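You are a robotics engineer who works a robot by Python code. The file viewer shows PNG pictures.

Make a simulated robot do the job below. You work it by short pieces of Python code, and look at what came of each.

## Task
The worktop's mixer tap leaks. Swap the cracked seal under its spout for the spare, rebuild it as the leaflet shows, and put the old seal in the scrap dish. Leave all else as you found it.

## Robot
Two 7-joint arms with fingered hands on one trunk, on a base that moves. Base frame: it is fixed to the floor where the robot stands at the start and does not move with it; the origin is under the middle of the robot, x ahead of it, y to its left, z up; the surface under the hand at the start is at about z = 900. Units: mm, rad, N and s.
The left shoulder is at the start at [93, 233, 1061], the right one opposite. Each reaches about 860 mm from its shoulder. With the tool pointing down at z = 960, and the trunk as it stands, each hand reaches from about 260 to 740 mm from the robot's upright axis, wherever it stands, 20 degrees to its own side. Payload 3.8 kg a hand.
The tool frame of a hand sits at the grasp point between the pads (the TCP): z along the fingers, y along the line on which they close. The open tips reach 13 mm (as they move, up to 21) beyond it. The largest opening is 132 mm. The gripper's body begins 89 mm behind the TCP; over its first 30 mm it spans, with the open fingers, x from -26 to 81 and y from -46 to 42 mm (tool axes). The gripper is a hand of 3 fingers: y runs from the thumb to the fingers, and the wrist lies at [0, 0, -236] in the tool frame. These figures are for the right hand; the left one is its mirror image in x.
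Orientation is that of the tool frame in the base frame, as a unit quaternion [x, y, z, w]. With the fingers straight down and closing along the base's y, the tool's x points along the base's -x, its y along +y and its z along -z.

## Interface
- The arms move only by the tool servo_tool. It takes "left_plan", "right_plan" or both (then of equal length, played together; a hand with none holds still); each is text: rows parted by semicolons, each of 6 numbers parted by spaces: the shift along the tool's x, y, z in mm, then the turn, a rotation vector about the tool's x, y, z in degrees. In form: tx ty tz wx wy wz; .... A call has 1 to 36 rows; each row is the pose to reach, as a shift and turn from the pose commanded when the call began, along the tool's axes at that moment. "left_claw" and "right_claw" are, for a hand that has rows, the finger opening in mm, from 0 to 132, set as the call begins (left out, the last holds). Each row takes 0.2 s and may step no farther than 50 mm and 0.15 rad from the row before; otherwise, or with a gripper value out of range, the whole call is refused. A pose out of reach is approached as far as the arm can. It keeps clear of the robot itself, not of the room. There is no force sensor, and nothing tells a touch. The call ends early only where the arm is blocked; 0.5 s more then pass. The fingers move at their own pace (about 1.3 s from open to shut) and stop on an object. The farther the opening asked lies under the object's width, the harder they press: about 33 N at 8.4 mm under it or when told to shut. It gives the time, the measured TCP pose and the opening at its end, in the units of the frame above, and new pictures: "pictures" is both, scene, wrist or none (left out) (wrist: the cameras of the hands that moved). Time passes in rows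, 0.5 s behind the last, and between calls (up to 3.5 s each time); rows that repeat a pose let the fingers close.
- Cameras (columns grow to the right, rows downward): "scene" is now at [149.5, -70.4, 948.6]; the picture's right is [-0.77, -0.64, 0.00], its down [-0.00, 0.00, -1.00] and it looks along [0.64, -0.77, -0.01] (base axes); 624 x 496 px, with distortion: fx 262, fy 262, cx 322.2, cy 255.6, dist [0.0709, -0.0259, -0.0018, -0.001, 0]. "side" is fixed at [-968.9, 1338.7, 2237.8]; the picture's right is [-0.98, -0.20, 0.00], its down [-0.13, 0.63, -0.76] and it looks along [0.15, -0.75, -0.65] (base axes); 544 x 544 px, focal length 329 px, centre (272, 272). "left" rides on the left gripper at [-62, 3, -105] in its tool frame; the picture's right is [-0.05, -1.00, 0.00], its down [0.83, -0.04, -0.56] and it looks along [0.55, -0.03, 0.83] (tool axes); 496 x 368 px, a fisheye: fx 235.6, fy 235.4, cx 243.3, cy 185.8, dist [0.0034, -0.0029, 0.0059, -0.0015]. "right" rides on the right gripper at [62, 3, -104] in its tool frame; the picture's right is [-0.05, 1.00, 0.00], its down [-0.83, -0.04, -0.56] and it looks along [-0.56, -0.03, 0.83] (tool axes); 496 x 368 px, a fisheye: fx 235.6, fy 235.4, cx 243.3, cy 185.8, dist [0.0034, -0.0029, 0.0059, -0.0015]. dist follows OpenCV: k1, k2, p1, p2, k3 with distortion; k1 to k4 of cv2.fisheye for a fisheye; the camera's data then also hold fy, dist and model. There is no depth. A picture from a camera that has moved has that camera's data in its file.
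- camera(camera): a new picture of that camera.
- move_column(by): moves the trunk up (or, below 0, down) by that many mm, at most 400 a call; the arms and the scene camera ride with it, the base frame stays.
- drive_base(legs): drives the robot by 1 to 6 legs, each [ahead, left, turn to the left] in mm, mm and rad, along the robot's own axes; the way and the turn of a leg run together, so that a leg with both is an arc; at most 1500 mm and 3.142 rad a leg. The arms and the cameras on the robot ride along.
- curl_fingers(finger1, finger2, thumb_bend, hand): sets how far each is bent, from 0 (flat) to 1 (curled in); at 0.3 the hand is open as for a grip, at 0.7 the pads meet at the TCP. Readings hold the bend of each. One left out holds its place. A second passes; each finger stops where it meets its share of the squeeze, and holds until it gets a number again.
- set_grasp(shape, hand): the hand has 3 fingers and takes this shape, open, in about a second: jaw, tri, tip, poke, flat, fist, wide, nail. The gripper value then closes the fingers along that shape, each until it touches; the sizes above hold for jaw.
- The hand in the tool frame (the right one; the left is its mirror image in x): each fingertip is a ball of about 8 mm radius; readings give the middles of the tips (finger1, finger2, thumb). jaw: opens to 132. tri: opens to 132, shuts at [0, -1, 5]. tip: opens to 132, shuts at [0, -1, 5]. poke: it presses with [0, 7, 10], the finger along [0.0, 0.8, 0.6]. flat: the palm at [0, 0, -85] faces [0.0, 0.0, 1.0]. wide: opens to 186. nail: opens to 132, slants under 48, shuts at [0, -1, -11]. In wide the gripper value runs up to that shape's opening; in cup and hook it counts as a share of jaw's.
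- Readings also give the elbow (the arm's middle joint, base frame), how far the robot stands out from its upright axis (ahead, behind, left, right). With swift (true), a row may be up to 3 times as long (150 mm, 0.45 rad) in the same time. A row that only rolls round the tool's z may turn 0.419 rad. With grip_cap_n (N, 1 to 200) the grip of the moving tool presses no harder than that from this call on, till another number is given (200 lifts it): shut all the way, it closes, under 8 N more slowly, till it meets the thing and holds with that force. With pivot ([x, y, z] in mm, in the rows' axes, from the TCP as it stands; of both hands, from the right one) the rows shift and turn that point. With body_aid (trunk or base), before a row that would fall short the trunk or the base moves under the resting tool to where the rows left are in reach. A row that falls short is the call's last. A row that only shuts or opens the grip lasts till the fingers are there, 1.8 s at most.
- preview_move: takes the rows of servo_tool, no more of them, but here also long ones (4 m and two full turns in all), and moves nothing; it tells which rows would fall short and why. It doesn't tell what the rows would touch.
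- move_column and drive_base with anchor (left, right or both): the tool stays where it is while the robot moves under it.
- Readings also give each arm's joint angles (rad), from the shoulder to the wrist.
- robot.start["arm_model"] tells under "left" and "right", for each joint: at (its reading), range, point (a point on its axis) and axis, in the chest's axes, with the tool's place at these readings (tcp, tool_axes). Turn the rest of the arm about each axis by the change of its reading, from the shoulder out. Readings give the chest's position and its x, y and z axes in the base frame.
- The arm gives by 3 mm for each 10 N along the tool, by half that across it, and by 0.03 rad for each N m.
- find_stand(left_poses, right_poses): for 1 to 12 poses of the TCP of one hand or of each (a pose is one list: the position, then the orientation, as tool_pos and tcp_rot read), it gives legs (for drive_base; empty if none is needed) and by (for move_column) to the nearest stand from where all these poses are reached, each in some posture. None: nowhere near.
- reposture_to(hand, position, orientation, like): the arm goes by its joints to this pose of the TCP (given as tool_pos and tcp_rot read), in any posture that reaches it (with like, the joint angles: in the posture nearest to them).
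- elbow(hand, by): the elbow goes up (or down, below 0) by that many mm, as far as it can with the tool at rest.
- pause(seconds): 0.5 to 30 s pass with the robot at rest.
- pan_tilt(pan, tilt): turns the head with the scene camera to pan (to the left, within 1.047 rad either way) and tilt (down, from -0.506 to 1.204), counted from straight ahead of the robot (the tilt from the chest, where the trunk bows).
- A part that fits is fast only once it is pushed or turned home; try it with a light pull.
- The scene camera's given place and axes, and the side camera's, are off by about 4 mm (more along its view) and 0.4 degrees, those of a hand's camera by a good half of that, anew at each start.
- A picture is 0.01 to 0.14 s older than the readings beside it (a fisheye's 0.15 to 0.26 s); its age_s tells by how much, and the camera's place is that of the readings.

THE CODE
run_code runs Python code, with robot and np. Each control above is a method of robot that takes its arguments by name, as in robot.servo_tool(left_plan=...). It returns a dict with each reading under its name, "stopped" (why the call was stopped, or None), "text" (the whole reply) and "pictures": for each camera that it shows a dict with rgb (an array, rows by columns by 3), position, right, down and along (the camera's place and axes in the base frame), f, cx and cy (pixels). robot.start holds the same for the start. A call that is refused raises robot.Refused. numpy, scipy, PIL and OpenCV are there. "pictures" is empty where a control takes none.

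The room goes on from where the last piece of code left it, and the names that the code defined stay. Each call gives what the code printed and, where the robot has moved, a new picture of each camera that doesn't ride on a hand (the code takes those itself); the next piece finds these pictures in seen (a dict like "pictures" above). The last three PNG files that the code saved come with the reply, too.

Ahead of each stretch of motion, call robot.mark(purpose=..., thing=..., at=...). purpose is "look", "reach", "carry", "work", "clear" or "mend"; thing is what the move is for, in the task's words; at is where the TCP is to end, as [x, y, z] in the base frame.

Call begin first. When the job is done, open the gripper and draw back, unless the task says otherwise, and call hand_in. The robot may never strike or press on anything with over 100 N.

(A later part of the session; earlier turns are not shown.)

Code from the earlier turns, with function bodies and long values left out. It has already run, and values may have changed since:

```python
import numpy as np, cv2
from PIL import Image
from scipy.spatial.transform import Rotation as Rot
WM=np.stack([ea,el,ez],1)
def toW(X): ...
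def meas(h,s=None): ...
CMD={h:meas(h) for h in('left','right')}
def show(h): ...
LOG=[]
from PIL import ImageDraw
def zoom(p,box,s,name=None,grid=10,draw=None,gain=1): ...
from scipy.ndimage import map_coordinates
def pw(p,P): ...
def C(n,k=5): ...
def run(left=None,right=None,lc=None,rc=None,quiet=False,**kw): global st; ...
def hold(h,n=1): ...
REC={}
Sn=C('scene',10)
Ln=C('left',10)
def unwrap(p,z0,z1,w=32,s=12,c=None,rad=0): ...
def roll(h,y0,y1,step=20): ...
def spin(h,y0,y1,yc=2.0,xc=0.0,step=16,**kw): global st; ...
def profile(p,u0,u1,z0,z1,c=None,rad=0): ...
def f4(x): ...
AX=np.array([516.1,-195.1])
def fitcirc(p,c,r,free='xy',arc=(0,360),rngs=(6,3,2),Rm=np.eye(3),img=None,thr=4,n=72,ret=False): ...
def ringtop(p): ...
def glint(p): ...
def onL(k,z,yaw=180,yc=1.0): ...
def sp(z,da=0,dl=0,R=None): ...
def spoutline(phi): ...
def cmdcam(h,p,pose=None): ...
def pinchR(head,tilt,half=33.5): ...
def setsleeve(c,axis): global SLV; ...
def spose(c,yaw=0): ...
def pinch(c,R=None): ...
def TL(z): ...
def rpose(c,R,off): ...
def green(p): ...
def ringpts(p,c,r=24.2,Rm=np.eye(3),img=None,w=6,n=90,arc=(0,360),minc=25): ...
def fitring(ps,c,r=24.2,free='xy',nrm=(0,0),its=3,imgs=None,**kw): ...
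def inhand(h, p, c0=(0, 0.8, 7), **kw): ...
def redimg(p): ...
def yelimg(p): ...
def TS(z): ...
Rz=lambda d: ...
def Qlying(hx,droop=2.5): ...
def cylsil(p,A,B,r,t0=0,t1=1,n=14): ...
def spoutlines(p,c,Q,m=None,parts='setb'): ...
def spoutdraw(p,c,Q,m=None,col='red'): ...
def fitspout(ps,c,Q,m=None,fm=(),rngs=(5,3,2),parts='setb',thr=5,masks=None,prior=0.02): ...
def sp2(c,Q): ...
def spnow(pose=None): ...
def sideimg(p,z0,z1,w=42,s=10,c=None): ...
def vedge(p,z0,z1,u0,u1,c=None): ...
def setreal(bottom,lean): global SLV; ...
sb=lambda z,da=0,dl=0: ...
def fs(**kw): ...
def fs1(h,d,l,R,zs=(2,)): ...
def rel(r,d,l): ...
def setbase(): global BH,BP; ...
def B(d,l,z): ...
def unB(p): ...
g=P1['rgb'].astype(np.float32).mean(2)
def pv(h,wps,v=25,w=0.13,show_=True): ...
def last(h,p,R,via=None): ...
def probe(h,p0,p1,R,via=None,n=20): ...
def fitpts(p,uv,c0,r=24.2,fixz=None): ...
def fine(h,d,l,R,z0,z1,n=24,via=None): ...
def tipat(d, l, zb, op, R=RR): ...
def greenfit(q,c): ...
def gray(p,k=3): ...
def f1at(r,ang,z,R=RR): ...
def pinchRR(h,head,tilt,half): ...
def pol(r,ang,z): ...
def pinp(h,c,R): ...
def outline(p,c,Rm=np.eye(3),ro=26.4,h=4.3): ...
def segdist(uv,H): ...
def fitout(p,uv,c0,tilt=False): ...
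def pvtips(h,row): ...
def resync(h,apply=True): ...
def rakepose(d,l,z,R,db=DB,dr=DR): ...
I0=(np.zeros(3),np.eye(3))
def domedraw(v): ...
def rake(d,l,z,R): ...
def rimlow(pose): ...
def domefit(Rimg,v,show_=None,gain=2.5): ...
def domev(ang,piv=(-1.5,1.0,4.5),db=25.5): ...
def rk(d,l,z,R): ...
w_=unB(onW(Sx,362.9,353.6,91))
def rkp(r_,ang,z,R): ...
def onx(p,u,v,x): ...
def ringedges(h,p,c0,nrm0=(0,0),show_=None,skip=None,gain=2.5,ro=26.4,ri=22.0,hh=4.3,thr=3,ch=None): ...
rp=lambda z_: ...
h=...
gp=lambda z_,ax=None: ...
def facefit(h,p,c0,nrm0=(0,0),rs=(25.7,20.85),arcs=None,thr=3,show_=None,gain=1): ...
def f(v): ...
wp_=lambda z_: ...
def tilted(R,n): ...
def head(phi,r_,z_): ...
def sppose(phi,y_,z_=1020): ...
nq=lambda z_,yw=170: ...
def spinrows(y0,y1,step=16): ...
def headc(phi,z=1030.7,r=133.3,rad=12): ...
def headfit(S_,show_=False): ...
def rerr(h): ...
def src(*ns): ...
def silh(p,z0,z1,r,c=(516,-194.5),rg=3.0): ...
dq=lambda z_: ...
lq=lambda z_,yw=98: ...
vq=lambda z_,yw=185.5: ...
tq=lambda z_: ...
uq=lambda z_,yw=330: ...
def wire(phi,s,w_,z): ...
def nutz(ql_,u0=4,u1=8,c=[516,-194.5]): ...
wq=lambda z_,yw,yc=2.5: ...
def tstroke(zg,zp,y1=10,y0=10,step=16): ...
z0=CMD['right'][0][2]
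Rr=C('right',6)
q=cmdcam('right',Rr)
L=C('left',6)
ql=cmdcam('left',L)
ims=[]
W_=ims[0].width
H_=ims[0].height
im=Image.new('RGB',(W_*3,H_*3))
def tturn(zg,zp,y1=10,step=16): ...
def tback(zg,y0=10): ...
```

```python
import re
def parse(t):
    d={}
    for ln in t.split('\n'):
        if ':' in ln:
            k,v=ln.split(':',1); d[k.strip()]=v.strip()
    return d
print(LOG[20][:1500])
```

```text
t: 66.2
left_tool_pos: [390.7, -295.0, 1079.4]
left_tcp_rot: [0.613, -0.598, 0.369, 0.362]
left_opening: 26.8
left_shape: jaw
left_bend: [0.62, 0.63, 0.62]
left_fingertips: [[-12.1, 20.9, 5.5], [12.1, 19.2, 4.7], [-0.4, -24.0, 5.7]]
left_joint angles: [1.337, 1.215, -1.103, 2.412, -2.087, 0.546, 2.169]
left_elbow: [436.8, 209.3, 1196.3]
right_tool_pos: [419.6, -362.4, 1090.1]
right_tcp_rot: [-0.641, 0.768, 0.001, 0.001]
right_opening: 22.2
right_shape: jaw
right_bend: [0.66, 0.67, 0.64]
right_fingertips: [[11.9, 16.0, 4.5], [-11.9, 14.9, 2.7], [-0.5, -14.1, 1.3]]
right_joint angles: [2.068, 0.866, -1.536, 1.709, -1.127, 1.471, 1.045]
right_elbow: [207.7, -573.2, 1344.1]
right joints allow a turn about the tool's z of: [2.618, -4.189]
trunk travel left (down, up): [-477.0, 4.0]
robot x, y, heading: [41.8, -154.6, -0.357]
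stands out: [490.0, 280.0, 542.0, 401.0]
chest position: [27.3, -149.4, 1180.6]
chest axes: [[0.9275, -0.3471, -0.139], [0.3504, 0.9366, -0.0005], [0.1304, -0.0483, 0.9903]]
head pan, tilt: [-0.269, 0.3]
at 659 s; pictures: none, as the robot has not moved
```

```python
for i,t in enumerate(LOG[:62]):
    d=parse(t)
    try:
        p_=toW(np.array(eval(d['right_tool_pos']))); R_=WM.T@Rot.from_quat(eval(d['right_tcp_rot'])).as_matrix()
        yaw=np.degrees(np.arctan2(-R_[1,0],-R_[0,0]))%360
        print(i,d['t'],np.round(p_,1),round(yaw,1),d['right_opening'],'| L',np.round(toW(np.array(eval(d['left_tool_pos']))),1),d['left_opening'])
    except Exception as e: print(i,'?',e)
import linecache
ks=sorted([k for k in linecache.cache if k.startswith('code')],key=lambda s:int(s[4:])); print(ks[:5],len(ks))
```

```text
0 12.6 [ 388.5 -548.  1274.8] 359.7 132.0 | L [ 837.2 -102.2 1095. ] 131.9
1 15.9 [ 388.5 -548.  1274.8] 359.7 132.0 | L [ 512.2  -65.4 1050.5] 131.9
2 24.4 [ 515.5 -195.1 1112.7] 179.9 55.2 | L [ 511.8  -65.6 1049.5] 131.9
3 25.4 [ 516.4 -195.5 1090.3] 180.1 48.7 | L [ 511.7  -65.6 1049.5] 131.9
4 27.1 [ 516.4 -195.5 1090.8] 179.9 27.1 | L [ 511.7  -65.6 1049.5] 131.9
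5 28.7 [ 514.1 -195.9 1124. ] 179.9 25.0 | L [ 511.8  -65.6 1049.3] 131.9
6 31.8 [ 480.  -453.8  922.1] 180.1 24.0 | L [ 511.5  -65.5 1049.2] 131.9
7 32.2 [ 480.  -453.6  922. ] 180.1 24.3 | L [ 511.6  -65.5 1049.4] 131.9
8 34.1 [ 481.2 -454.7  922.2] 180.1 37.6 | L [ 511.7  -65.6 1049.4] 131.9
9 39.8 [ 516.5 -198.3 1108.1] 8.1 44.8 | L [ 511.7  -65.8 1049.7] 131.9
10 40.8 [ 516.2 -197.3 1091.6] 7.9 40.0 | L [ 511.7  -65.6 1049.5] 131.9
11 43.0 [ 516.  -197.1 1091.3] 7.9 18.4 | L [ 511.8  -65.6 1049.6] 131.9
12 48.2 [ 515.7 -192.5 1090.3] 180.2 17.8 | L [ 511.8  -65.6 1049.5] 131.9
13 52.5 [ 517.1 -196.6 1091.1] 330.0 17.3 | L [ 511.9  -65.6 1049.6] 131.9
14 53.7 [ 518.3 -191.7 1098.7] 329.8 10.5 | L [ 512.8  -63.5 1049. ] 131.9
15 55.8 [ 517.1 -197.3 1105.7] 329.8 41.5 | L [ 512.1  -66.2 1049.7] 131.9
16 59.8 [ 517.1 -196.8 1106. ] 7.9 41.9 | L [ 469.  -141.6 1079. ] 65.6
17 60.6 [ 516.6 -198.  1096.5] 8.1 41.9 | L [ 468.7 -141.3 1079.3] 33.9
18 61.5 [ 517.3 -196.6 1089.3] 8.1 41.9 | L [ 468.1 -140.2 1077.4] 26.4
19 63.1 [ 517.6 -196.  1089.2] 8.1 26.2 | L [ 468.4 -140.  1077. ] 28.1
20 66.2 [ 519.4 -194.  1090.1] 100.0 22.2 | L [ 468.9 -140.8 1079.4] 26.8
21 72.7 [ 514.1 -197.4 1090.2] 330.3 20.2 | L [ 467.9 -140.7 1077.1] 27.7
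22 73.3 [ 514.1 -197.7 1090.7] 330.2 20.2 | L [ 469.6 -140.7 1078. ] 29.2
23 74.1 [ 514.4 -194.9 1096.2] 330.2 27.5 | L [ 469.6 -142.  1080. ] 26.6
24 78.2 [ 516.6 -195.  1095.6] 7.8 35.9 | L [ 469.7 -142.  1079.5] 27.3
25 78.9 [ 516.6 -197.7 1092.8] 8.1 35.9 | L [ 469.9 -142.2 1079.5] 27.8
26 80.4 [ 515.9 -194.8 1093.1] 8.2 19.2 | L [ 468.1 -140.4 1077.3] 27.8
27 85.3 [ 517.8 -193.8 1092.5] 169.9 16.7 | L [ 468.2 -140.7 1077.7] 27.2
28 89.9 [ 516.4 -196.1 1094.8] 330.2 16.5 | L [ 468.4 -140.9 1077.4] 28.2
29 90.8 [ 516.5 -194.9 1095.1] 330.0 27.0 | L [ 468.1 -140.8 1077.3] 27.5
30 94.9 [ 516.3 -194.6 1094.9] 7.7 36.7 | L [ 468.  -140.8 1077.6] 26.9
31 95.6 [ 518.  -196.9 1091.9] 7.8 36.7 | L [ 468.1 -140.9 1077.5] 28.3
32 96.9 [ 518.1 -196.8 1091.5] 7.8 18.9 | L [ 468.1 -140.8 1077.5] 27.6
33 97.5 [ 517.8 -196.7 1092.3] 7.8 18.5 | L [ 468.2 -140.5 1077.5] 27.5
34 103.0 [ 516.8 -195.9 1093.6] 329.8 17.9 | L [ 468.3 -140.8 1077.2] 27.5
35 103.9 [ 515.6 -195.2 1095.1] 329.8 17.3 | L [ 468.6 -140.6 1077.4] 27.4
36 105.3 [ 516.5 -196.1 1095.5] 329.9 35.3 | L [ 468.2 -140.9 1077.2] 27.6
37 109.3 [ 517.2 -195.3 1095.8] 7.7 34.8 | L [ 468.5 -140.8 1079.2] 27.4
38 110.1 [ 517.4 -197.9 1091.6] 7.8 34.8 | L [ 468.3 -140.7 1079.3] 27.0
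39 111.4 [ 517.3 -197.8 1091.3] 7.8 17.9 | L [ 468.3 -140.6 1079.3] 27.2
40 111.9 [ 516.5 -197.5 1091.9] 7.8 17.5 | L [ 468.6 -140.4 1079. ] 27.2
41 116.6 [ 515.3 -197.4 1094.8] 330.0 16.1 | L [ 468.6 -140.6 1079. ] 27.8
42 117.4 [ 516.6 -194.2 1096.4] 329.8 23.5 | L [ 468.4 -140.7 1079.1] 27.8
43 121.5 [ 516.9 -194.6 1096.6] 7.8 36.5 | L [ 468.4 -140.7 1079.3] 26.8
44 122.4 [ 517.1 -197.5 1093.3] 8.1 36.5 | L [ 468.3 -140.8 1079.3] 27.9
45 123.9 [ 517.3 -197.5 1092.8] 8.1 18.0 | L [ 468.4 -140.7 1079.2] 28.3
46 124.6 [ 517.4 -197.4 1093.7] 8.1 17.5 | L [ 468.6 -140.4 1079.3] 27.6
47 129.5 [ 515.  -196.5 1094.9] 330.3 16.6 | L [ 468.5 -140.7 1079.3] 27.6
48 130.3 [ 518.1 -197.9 1099.5] 329.9 16.6 | L [ 468.4 -140.8 1079.3] 27.6
49 135.5 [ 482.2 -645.7  950.2] 179.9 16.6 | L [ 468.6 -140.6 1079.3] 28.1
50 137.0 [ 485.7 -642.7  926.4] 180.1 16.7 | L [ 468.3 -140.4 1079.5] 25.6
51 138.4 [ 485.5 -641.7  926. ] 180.1 38.9 | L [ 468.5 -140.6 1079.5] 27.2
52 142.4 [ 517.8 -192.7 1103.8] 134.9 66.9 | L [ 468.3 -140.7 1079.5] 28.1
53 143.6 [ 516.  -193.5 1072.5] 134.0 66.9 | L [ 468.3 -140.7 1079.5] 27.4
54 145.3 [ 516.2 -193.2 1072.1] 134.0 42.9 | L [ 468.4 -140.7 1079.5] 27.5
55 146.4 [ 516.2 -193.6 1072. ] 134.0 42.0 | L [ 468.3 -140.7 1079.5] 69.6
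56 148.3 [ 516.2 -193.3 1072.1] 134.0 41.9 | L [ 513.5  -63.3 1060.5] 97.6
57 150.4 [ 515.6 -195.3 1118.4] 134.0 41.9 | L [ 513.3  -63.6 1060.4] 97.6
58 153.7 [ 650.6 -499.4  921.3] 134.0 41.9 | L [ 513.2  -63.5 1060.7] 97.6
59 155.4 [ 649.  -499.8  921.8] 133.9 75.2 | L [ 513.1  -63.6 1060.5] 97.6
60 158.8 [ 517.2 -193.7 1105. ] 179.9 73.4 | L [ 513.2  -63.5 1059.8] 97.6
61 160.4 [ 515.5 -194.2 1042.3] 179.9 73.4 | L [ 513.2  -63.4 1059.8] 97.6
['code0', 'code1', 'code2', 'code3', 'code4'] 290
at 659 s; pictures: none, as the robot has not moved
```

```python
def lshot(tag):
    L=C('left',6); ql=cmdcam('left',L); print(tag,nutz(ql),nutz(ql,-9,-6)); return unwrap(ql,1065,1105,w=30,s=10,c=[516,-194.5])
run(right=[wq(1092.6,330)]*3,rc=16,quiet=True)
run(right=[wq(1091.2,330),wq(1090.1,330),wq(1090.1,330)])
a0=lshot('gripped')
spin('right',330,150,2.6,0)
a1=lshot('half')
im=Image.new('RGB',(1200,400)); im.paste(a0,(0,0)); im.paste(a1,(600,0)); im.save('a.png')
Rr=C('right',6); zoom(Rr,(200,110,300,200),9,'b.png',gain=1.3)
```

```text
t 661.0 rows 3
right pos [ 515.  -196.1 1091.3] err [-0.7  0.5  1.2] rot err(W,deg) [ 0.23 -0.02  0.03] open 19.6 jaw 
   tips [[11.8, 15.2, 3.3], [-12.4, 15.2, 4.1], [-1.1, -16.1, 3.5]] J [1.716, 0.794, -1.061, 1.737, -1.372, 1.787, -2.843] elbow [ 424. -474. 1257.]
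gripped ('up', array([1074.65, 1088.75]), 'down', array([1077.05, 1101.9 ])) ('up', array([1074.55, 1079.55, 1084.2 , 1087.6 , 1092.15, 1095.5 ]), 'down', array([1077.2 , 1081.85, 1093.65, 1099.7 , 1102.9 ]))
t 664.1 None []
right pos [ 517.1 -192.7 1092.9] err [-1.1 -0.5  2.8] rot err(W,deg) [ 0.1  -0.12  0.18] open 18.8 jaw 
   tips [[12.1, 14.9, 5.5], [-12.4, 15.2, 4.1], [-1.1, -16.1, 3.5]] J [1.883, 0.843, -1.304, 1.726, -1.255, 1.613, 0.246] elbow [ 409. -473. 1306.]
half ('up', array([1074.6, 1088.8]), 'down', array([1076.85, 1091.1 , 1095.45, 1098.25, 1101.9 ])) ('up', array([1074.85, 1088.6 ]), 'down', array([1077.1 , 1102.95]))
at 664 s; pictures: scene, side, a.png, b.png
```

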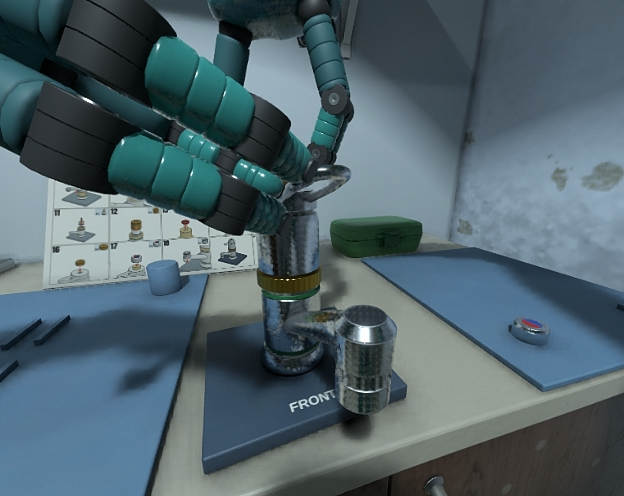

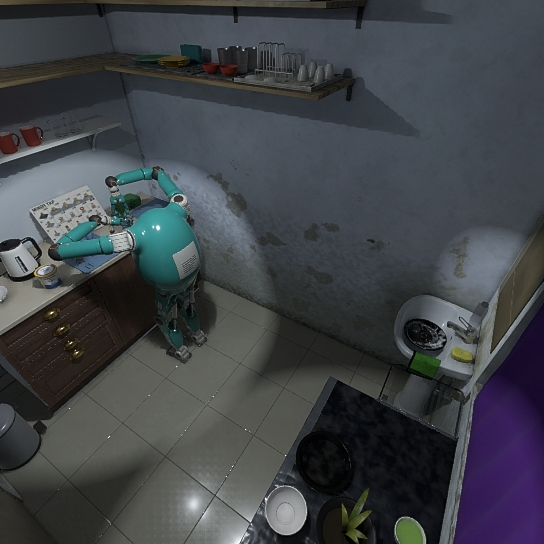

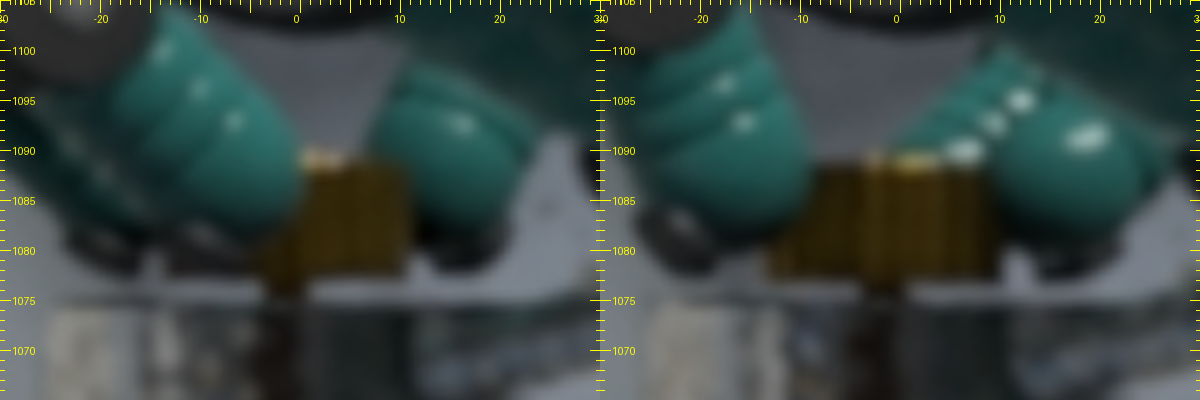

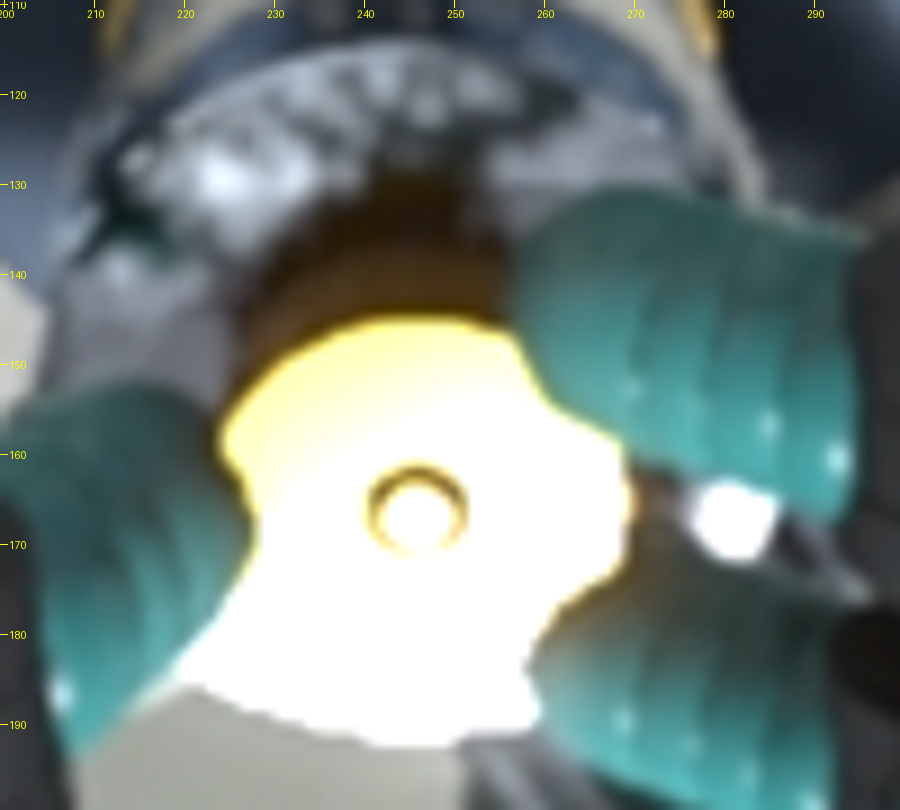

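```python
LA0=cmdcam('left',C('left',16))
spin('right',150,127.5,2.6,0,step=8)
LA1=cmdcam('left',C('left',16))
def strip(p,g=3.0):
    p2=dict(p); p2['rgb']=np.clip(p['rgb'].astype(float)*g,0,255).astype(np.uint8); return unwrap(p2,1070,1095,w=18,s=22,c=[516,-194.5])
a,b=strip(LA0),strip(LA1)
im=Image.new('RGB',(a.width,a.height*2)); im.paste(a,(0,0)); im.paste(b,(0,a.height)); im.save('a.png')
print(nutz(LA0),nutz(LA1))
```

```text
t 665.4 None []
right pos [ 517.7 -192.7 1092.5] err [-1.4  0.1  2.4] rot err(W,deg) [ 0.05 -0.25  0.09] open 19.4 jaw 
   tips [[12.0, 16.5, 4.0], [-12.4, 15.2, 4.1], [-1.1, -16.1, 3.5]] J [1.925, 0.852, -1.358, 1.724, -1.225, 1.578, 0.628] elbow [ 407. -470. 1313.]
('up', array([1074.6, 1088.8]), 'down', array([1076.85, 1091.1 , 1095.45, 1097.85, 1101.9 ])) ('up', array([1074.55, 1088.15]), 'down', array([1076.8, 1101.9]))
at 665 s; pictures: scene, side, a.png
```

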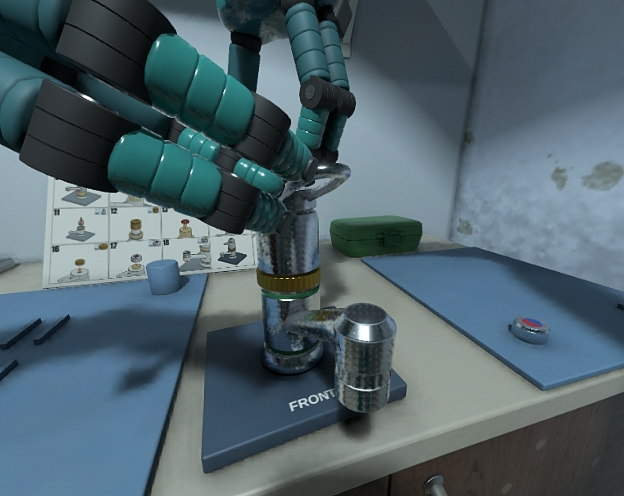

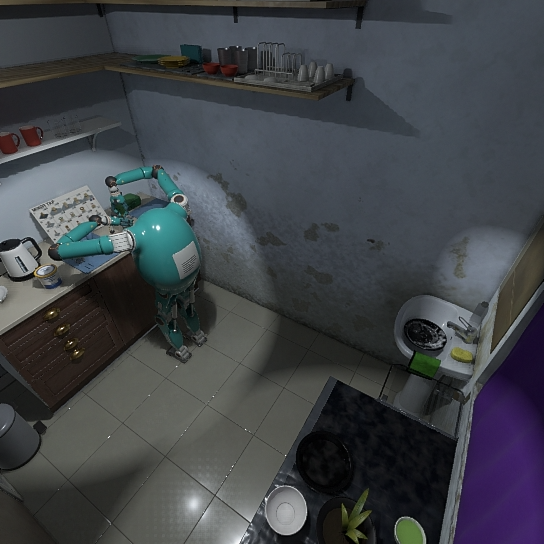

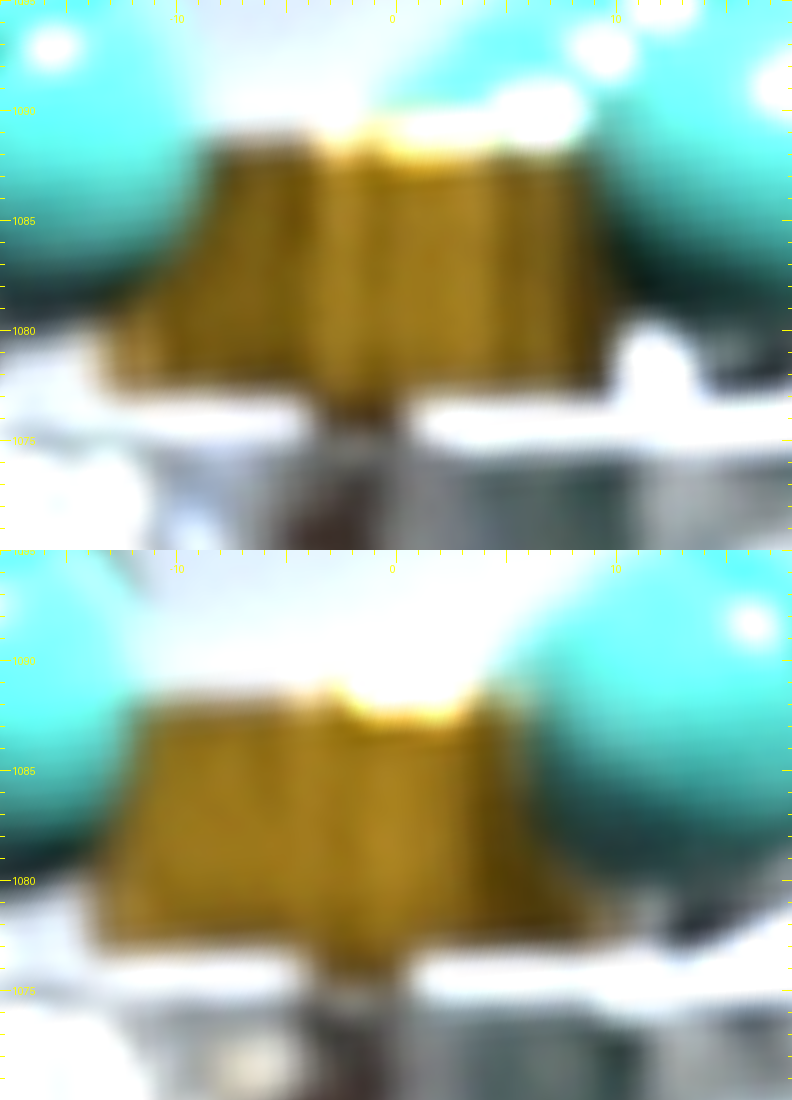

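```python
def gapint(p,u0=-10,u1=-6):
    zs,cc=profile(p,u0,u1,1072.5,1080,c=[516,-194.5]); b=(cc[:,2]/255)**2.2
    return round(float(b.max()),4), np.round(zs[np.argmax(b)],2)
print(nutz(LA0,-8,-5),nutz(LA1,-8,-5),gapint(LA0),gapint(LA1))
spin('right',127.5,10,2.6,0)
LA2=cmdcam('left',C('left',16)); print(nutz(LA2,-8,-5),gapint(LA2)); show('left')
Rr=C('right',6)
a=strip(LA2,2.0); b=zoom(Rr,(150,0,350,200),4)
im=Image.new('RGB',(a.width+b.width,b.height)); im.paste(a,(0,0)); im.paste(b,(a.width,0)); im.save('a.png')
```

```text
('up', array([1074.65, 1088.65]), 'down', array([1076.95, 1102.55])) ('up', array([1070.45, 1074.55, 1088.45]), 'down', array([1072.95, 1076.7 , 1102.45])) (0.1021, np.float64(1075.55)) (0.0997, np.float64(1075.5))
t 667.7 None []
right pos [ 516.6 -196.7 1089.9] err [-0.8  0.3 -0.2] rot err(W,deg) [ 0.17 -0.19 -0.21] open 19.4 jaw 
   tips [[12.0, 16.5, 4.0], [-12.4, 15.2, 4.1], [-1.1, -16.1, 3.5]] J [2.089, 0.88, -1.593, 1.738, -1.105, 1.424, 2.62] elbow [ 388. -466. 1357.]
('up', array([1070.45, 1073.9 , 1087.95, 1103.55]), 'down', array([1072.4, 1076.1, 1090.6, 1095. ])) (0.0568, np.float64(1074.9))
left pos [ 424.3 -169.7 1085.2] err [-1.3 -0.6  0.8] rot err(W,deg) [-0.09 -0.2   0.1 ] open 29.0 jaw 
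   tips [[-12.4, 23.0, 5.2], [11.5, 21.9, 5.5], [-0.3, -23.5, 3.9]] J [1.262, 1.094, -1.0, 2.283, -1.377, 0.59, 1.325] elbow [ 358.  331. 1168.]
at 668 s; pictures: scene, side, a.png
```

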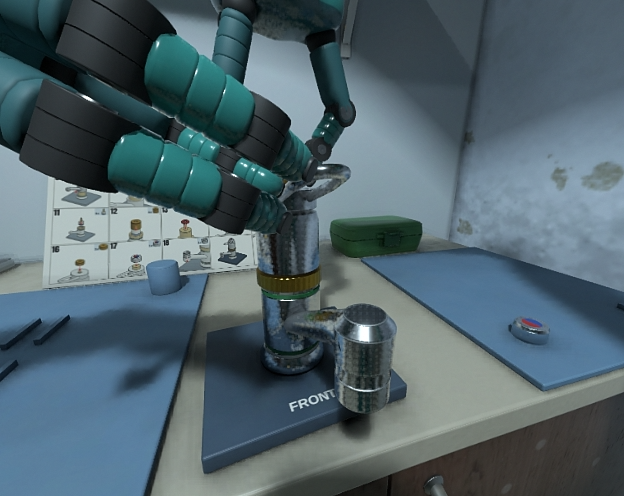

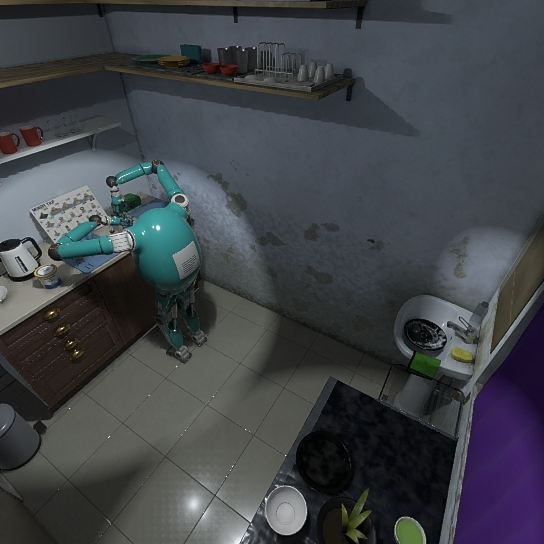

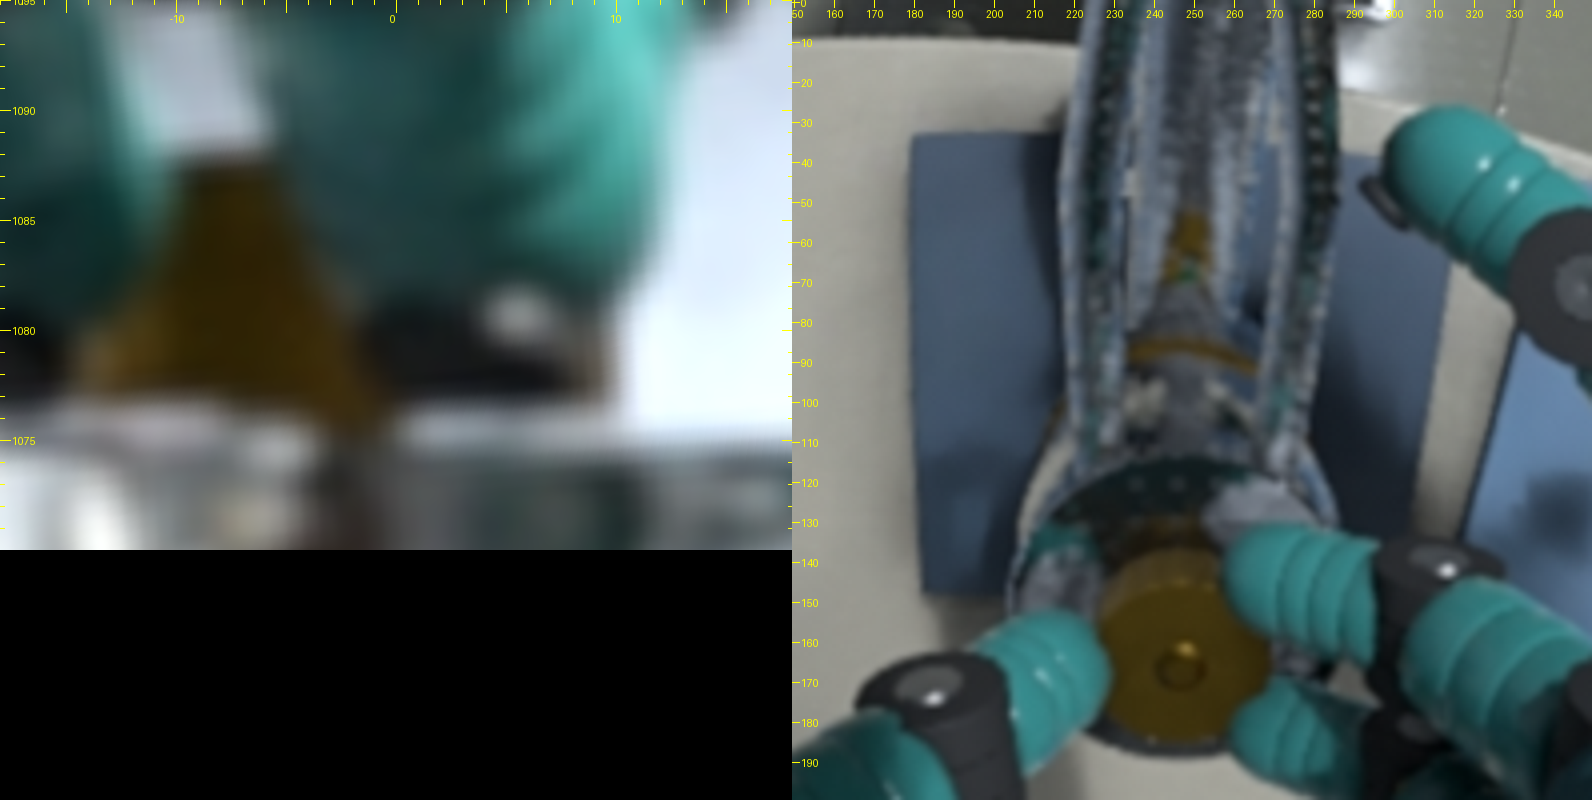

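```python
tback(1092.1)
run(right=[wq(1092.1,330)]*3,rc=16,quiet=True)
run(right=[wq(1090.9,330),wq(1089.7,330),wq(1089.7,330)])
LA0=cmdcam('left',C('left',10))
spin('right',330,130,2.6,0)
LA1=cmdcam('left',C('left',16)); print(nutz(LA1,-8,-5),gapint(LA1)); show('left')
a,b=strip(LA0,2),strip(LA1,2)
im=Image.new('RGB',(a.width,a.height*2)); im.paste(a,(0,0)); im.paste(b,(0,a.height)); im.save('a.png')
```

```text
free ('up', array([1074.55, 1087.65]), 'down', array([1076.75, 1101.9 ])) ('up', array([1074.5 , 1088.05]), 'down', array([1076.55, 1102.95]))
t 675.5 rows 3
right pos [ 515.9 -196.3 1090.5] err [0.3 0.3 0.8] rot err(W,deg) [ 0.23 -0.02  0.03] open 18.5 jaw 
   tips [[11.9, 16.4, 3.4], [-12.2, 16.4, 5.1], [-0.7, -16.1, 2.8]] J [1.707, 0.787, -1.051, 1.733, -1.379, 1.798, -2.843] elbow [ 426. -471. 1254.]
t 678.7 None []
right pos [ 519.  -192.8 1091.3] err [ 0.  -0.1  1.6] rot err(W,deg) [-0.05  0.25 -0.12] open 18.6 jaw 
   tips [[11.9, 16.4, 3.4], [-12.2, 16.4, 5.1], [-0.7, -16.1, 2.8]] J [1.908, 0.843, -1.342, 1.714, -1.23, 1.595, 0.588] elbow [ 409. -470. 1310.]
('up', array([1070.45, 1088.  ]), 'down', array([1073.15, 1076.05, 1102.5 ])) (0.0422, np.float64(1072.5))
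left pos [ 424.2 -169.7 1084.4] err [-1.4 -0.7  0. ] rot err(W,deg) [-0.17 -0.14  0.07] open 29.0 jaw 
   tips [[-12.4, 23.0, 5.2], [11.5, 21.9, 5.5], [-0.3, -23.5, 3.9]] J [1.26, 1.093, -1.0, 2.281, -1.377, 0.59, 1.323] elbow [ 358.  331. 1168.]
at 679 s; pictures: scene, side, b.png, a.png
```

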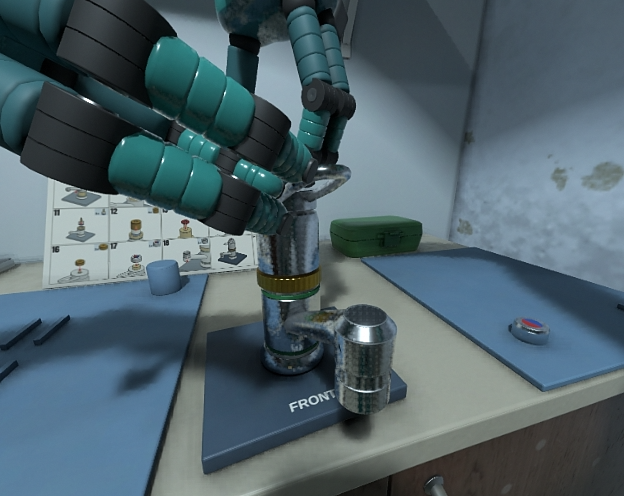

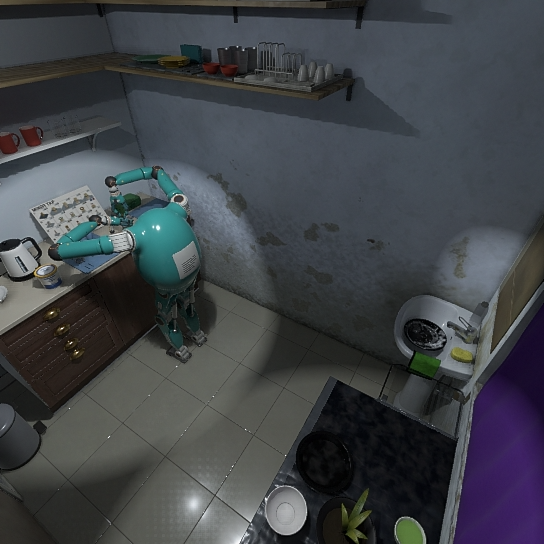

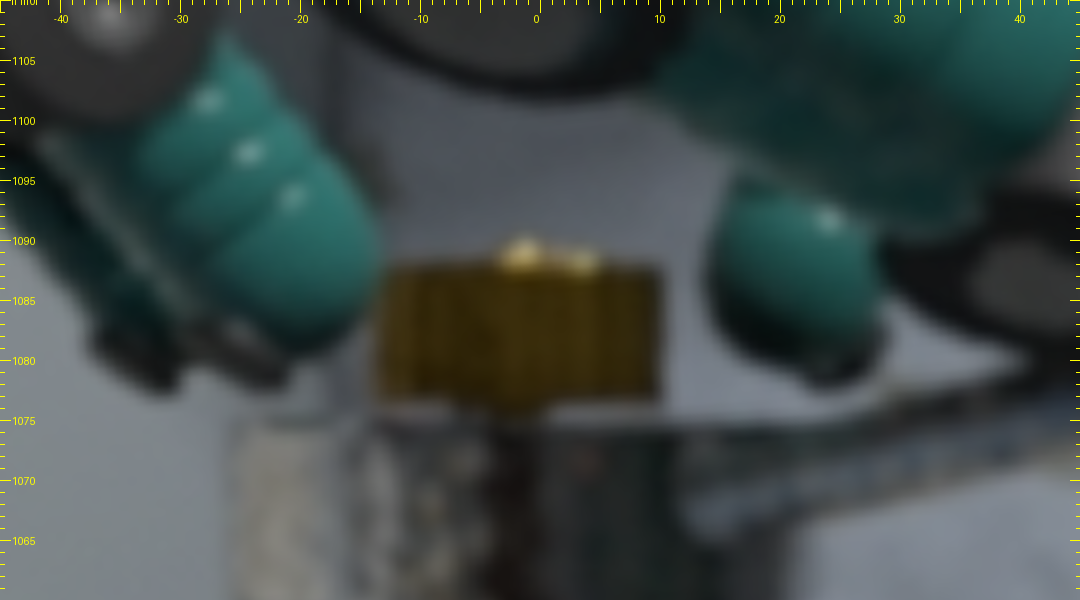

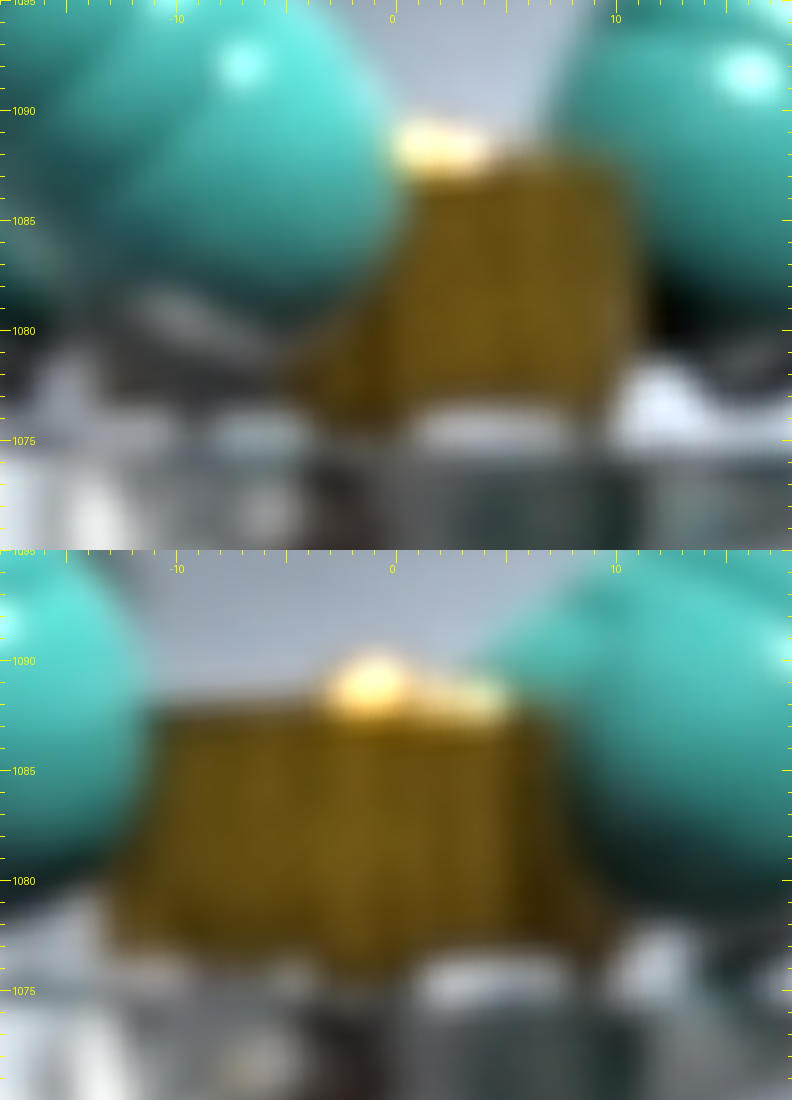

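```python
run(right=hold('right',2),rc=11)
LA0=cmdcam('left',C('left',16))
spin('right',130,107.5,2.6,0,step=8)
LA1=cmdcam('left',C('left',16)); print(nutz(LA0,-8,-5),nutz(LA1,-8,-5),gapint(LA0,2,6),gapint(LA1,2,6)); show('left')
a,b=strip(LA0,2.5),strip(LA1,2.5)
im=Image.new('RGB',(a.width,a.height*2)); im.paste(a,(0,0)); im.paste(b,(0,a.height)); im.save('a.png')
S=C('scene',5); zoom(S,(230,120,370,240),7,'b.png')
```

```text
t 679.4 rows 2
right pos [ 519.  -193.1 1091. ] err [ 0.1 -0.4  1.3] rot err(W,deg) [-0.05  0.25  0.04] open 19.1 jaw 
   tips [[12.5, 15.2, 4.3], [-12.7, 14.6, 3.7], [-0.1, -14.6, 2.0]] J [1.908, 0.843, -1.342, 1.716, -1.232, 1.595, 0.585] elbow [ 409. -470. 1310.]
t 680.9 None []
right pos [ 518.9 -193.8 1091.1] err [-0.5 -0.2  1.4] rot err(W,deg) [-0.05 -0.1   0.16] open 18.7 jaw 
   tips [[12.5, 15.2, 4.3], [-12.7, 14.6, 3.7], [-0.1, -14.6, 2.0]] J [1.93, 0.852, -1.375, 1.723, -1.218, 1.569, 0.97] elbow [ 406. -470. 1318.]
('up', array([1070.5 , 1074.55, 1088.05]), 'down', array([1073.  , 1076.55, 1102.5 ])) ('up', array([1070.45, 1075.15, 1088.6 ]), 'down', array([1072.5 , 1077.05, 1102.5 ])) (0.0858, np.float64(1075.5)) (0.0685, np.float64(1075.6))
left pos [ 424.3 -169.9 1084.4] err [-1.3 -0.8  0. ] rot err(W,deg) [-0.17 -0.14  0.07] open 29.0 jaw 
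   tips [[-12.4, 23.0, 5.2], [11.5, 21.9, 5.5], [-0.3, -23.5, 3.9]] J [1.26, 1.093, -1.0, 2.281, -1.377, 0.59, 1.323] elbow [ 358.  331. 1168.]
at 681 s; pictures: scene, side, a.png, b.png
```

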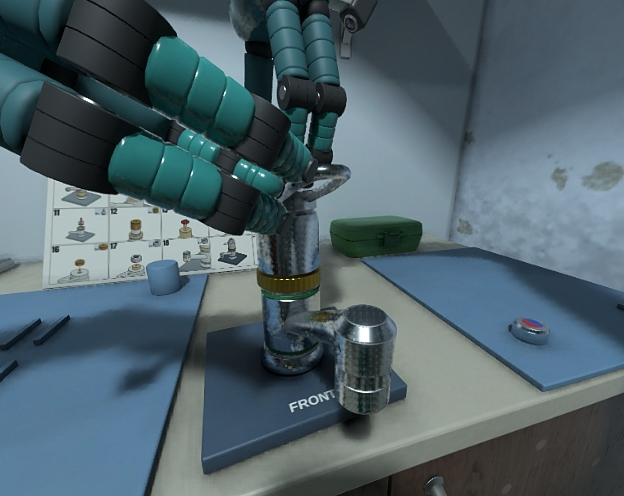

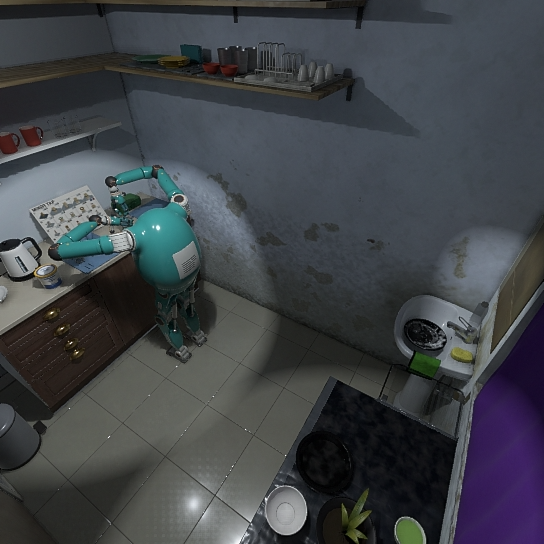

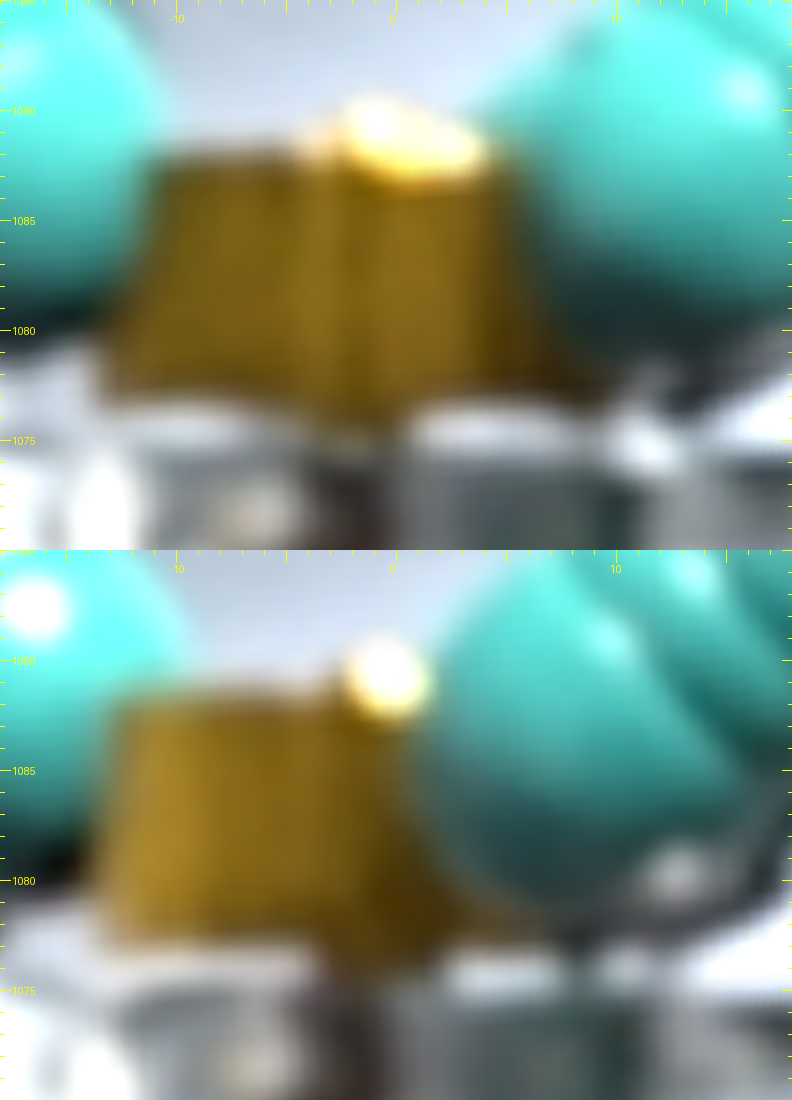

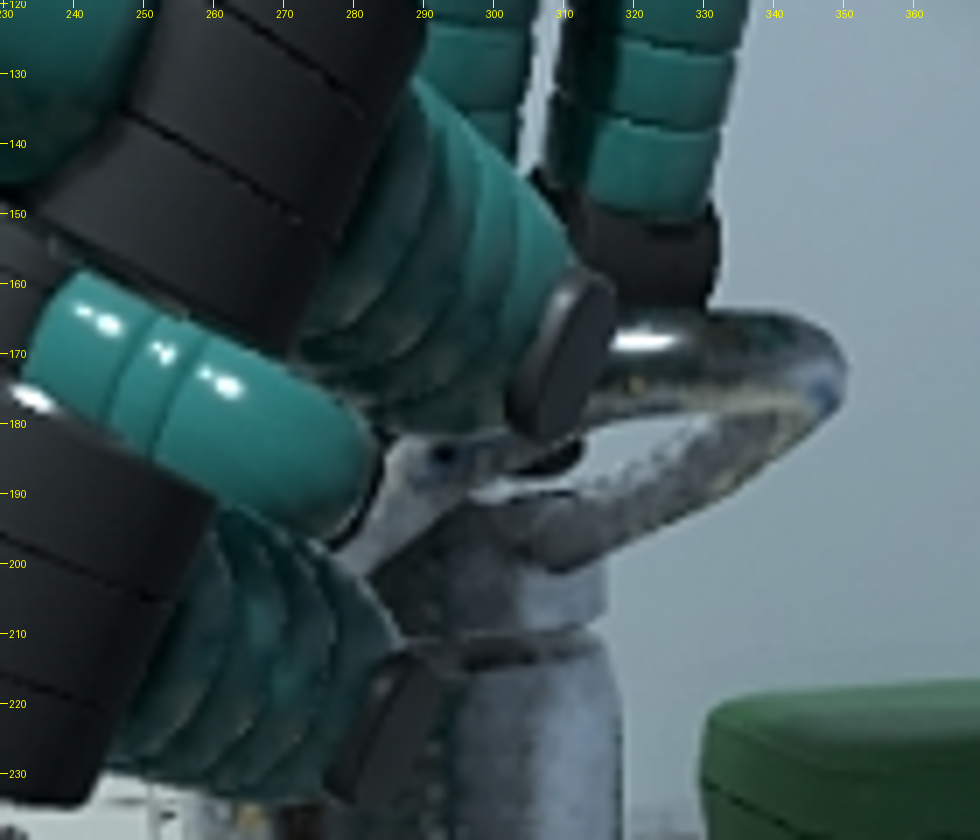

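```python
import matplotlib
def knurl(p,c,z0,z1,r=12.2,span=65):
    o=toW(p['position']); d=o[:2]-np.array(c); a0=np.arctan2(d[1],d[0]); t=np.arange(-span,span,.5)
    Z,T_=np.meshgrid(np.linspace(z0,z1,15),np.radians(t)+a0,indexing='ij')
    P=np.stack([c[0]+r*np.cos(T_),c[1]+r*np.sin(T_),Z],-1); uv=pw(p,P)
    g=map_coordinates(p['rgb'][...,0].astype(float),[uv[...,1],uv[...,0]],order=3).mean(0)
    return t,g
t,g=knurl(Sn,[516.1,-195.9],1078,1086)
from scipy.ndimage import gaussian_filter1d as gf
h=g-gf(g,16); w_=np.hanning(len(t))
print([(n,round(abs((h*w_*np.exp(1j*n*np.radians(t))).sum()))) for n in range(14,42,2)])
ql0=cmdcam('left',Ln,(np.array([512.1,-66.2,1049.7]),None)) if False else Ln
a=unwrap(Ln,1065,1100,w=30,s=14,c=AX); b=unwrap(Sn,1065,1100,w=30,s=14,c=AX)
im=Image.new('RGB',(a.width*2,a.height)); im.paste(a,(0,0)); im.paste(b,(a.width,0)); im.save('a.png'); print(toW(Ln['position']))
```

```text
Traceback (most recent call last):
  File "code296", line 1, in <module>
    import matplotlib
ModuleNotFoundError: No module named 'matplotlib'
at 681 s; pictures: none, as the robot has not moved
```

```python
def knurl(p,c,z0,z1,r=12.2,span=65):
    o=toW(p['position']); d=o[:2]-np.array(c); a0=np.arctan2(d[1],d[0]); t=np.arange(-span,span,.5)
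    Z,T_=np.meshgrid(np.linspace(z0,z1,15),np.radians(t)+a0,indexing='ij')
    P=np.stack([c[0]+r*np.cos(T_),c[1]+r*np.sin(T_),Z],-1); uv=pw(p,P)
    g=map_coordinates(p['rgb'][...,0].astype(float),[uv[...,1],uv[...,0]],order=3).mean(0)
    return t,g
t,g=knurl(Sn,[516.1,-195.9],1078,1086)
from scipy.ndimage import gaussian_filter1d as gf
h=g-gf(g,16); w_=np.hanning(len(t))
print([(n,round(abs((h*w_*np.exp(1j*n*np.radians(t))).sum()))) for n in range(14,42,2)])
a=unwrap(Ln,1065,1100,w=30,s=14,c=AX); b=unwrap(Sn,1065,1100,w=30,s=14,c=AX)
im=Image.new('RGB',(a.width*2,a.height)); im.paste(a,(0,0)); im.paste(b,(a.width,0)); im.save('a.png'); print(toW(Ln['position']))
```

```text
[(14, 184), (16, 152), (18, 82), (20, 57), (22, 98), (24, 180), (26, 191), (28, 110), (30, 58), (32, 60), (34, 57), (36, 51), (38, 33), (40, 23)]
[ 511.66    55.64  1079.993]
at 681 s; pictures: a.png
```

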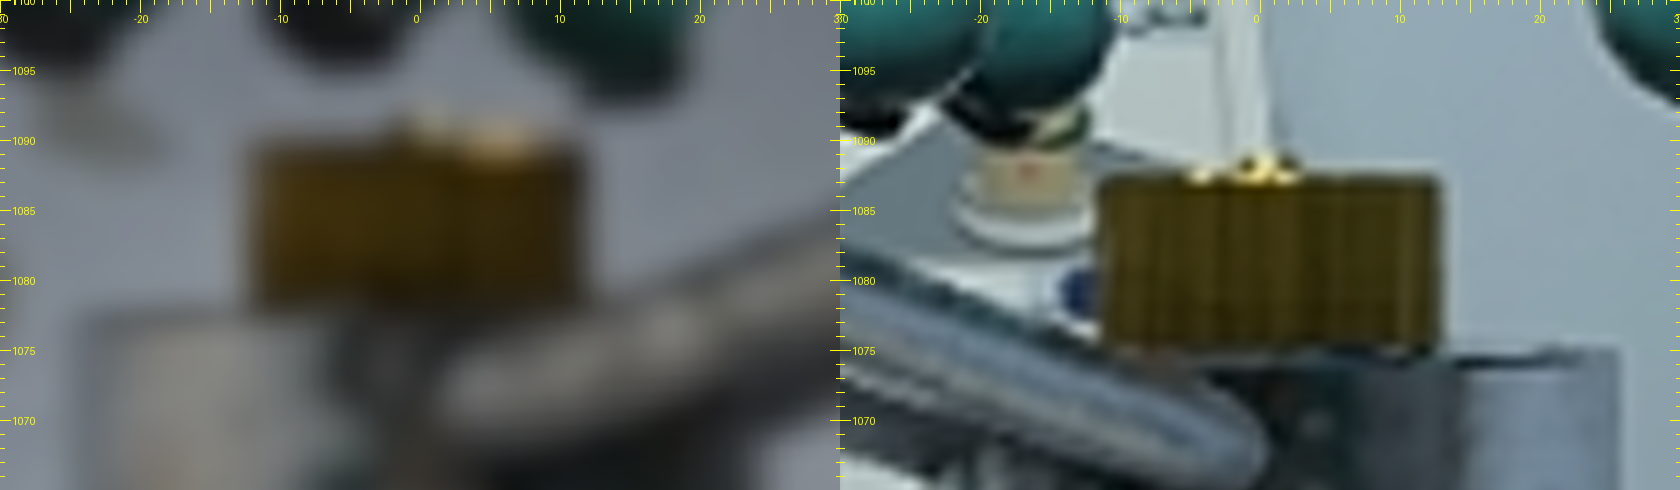

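```python
S=C('scene',16)
ims=[]
for nm,p_,c_ in (('orig',Sn,[516.1,-195.1]),('nut off',REC['tnut_free']['S'],[516.1,-195.1]),('now',S,[516,-194.5])):
    x=unwrap(p_,1048,1092,w=30,s=18,c=c_).crop((450,0,1080,792)); ImageDraw.Draw(x).text((250,30),nm,fill='red'); ims.append(x)
    zs,cc=profile(p_,21,24,1070,1080,c=c_); g=np.gradient(gf(cc.sum(1),4)); 
    zs2,c2=profile(p_,26.3,27.3,1004,1012,c=c_)
    print(nm,toW(p_['position']),'hub top edge',round(zs[np.argmax(g)],2),'glint',glint(p_))
im=Image.new('RGB',(630*3,792))
for i,x in enumerate(ims): im.paste(x,(i*630,0))
im.save('a.png')
```

```text
orig [ 289.619 -157.918 1081.915] hub top edge 1075.25 glint [1006.55]
nut off [ 289.831 -157.626 1081.615] hub top edge 1075.0 glint [1006.9]
now [ 294.583 -159.428 1087.53 ] hub top edge 1074.15 glint [1006.8]
at 681 s; pictures: a.png
```

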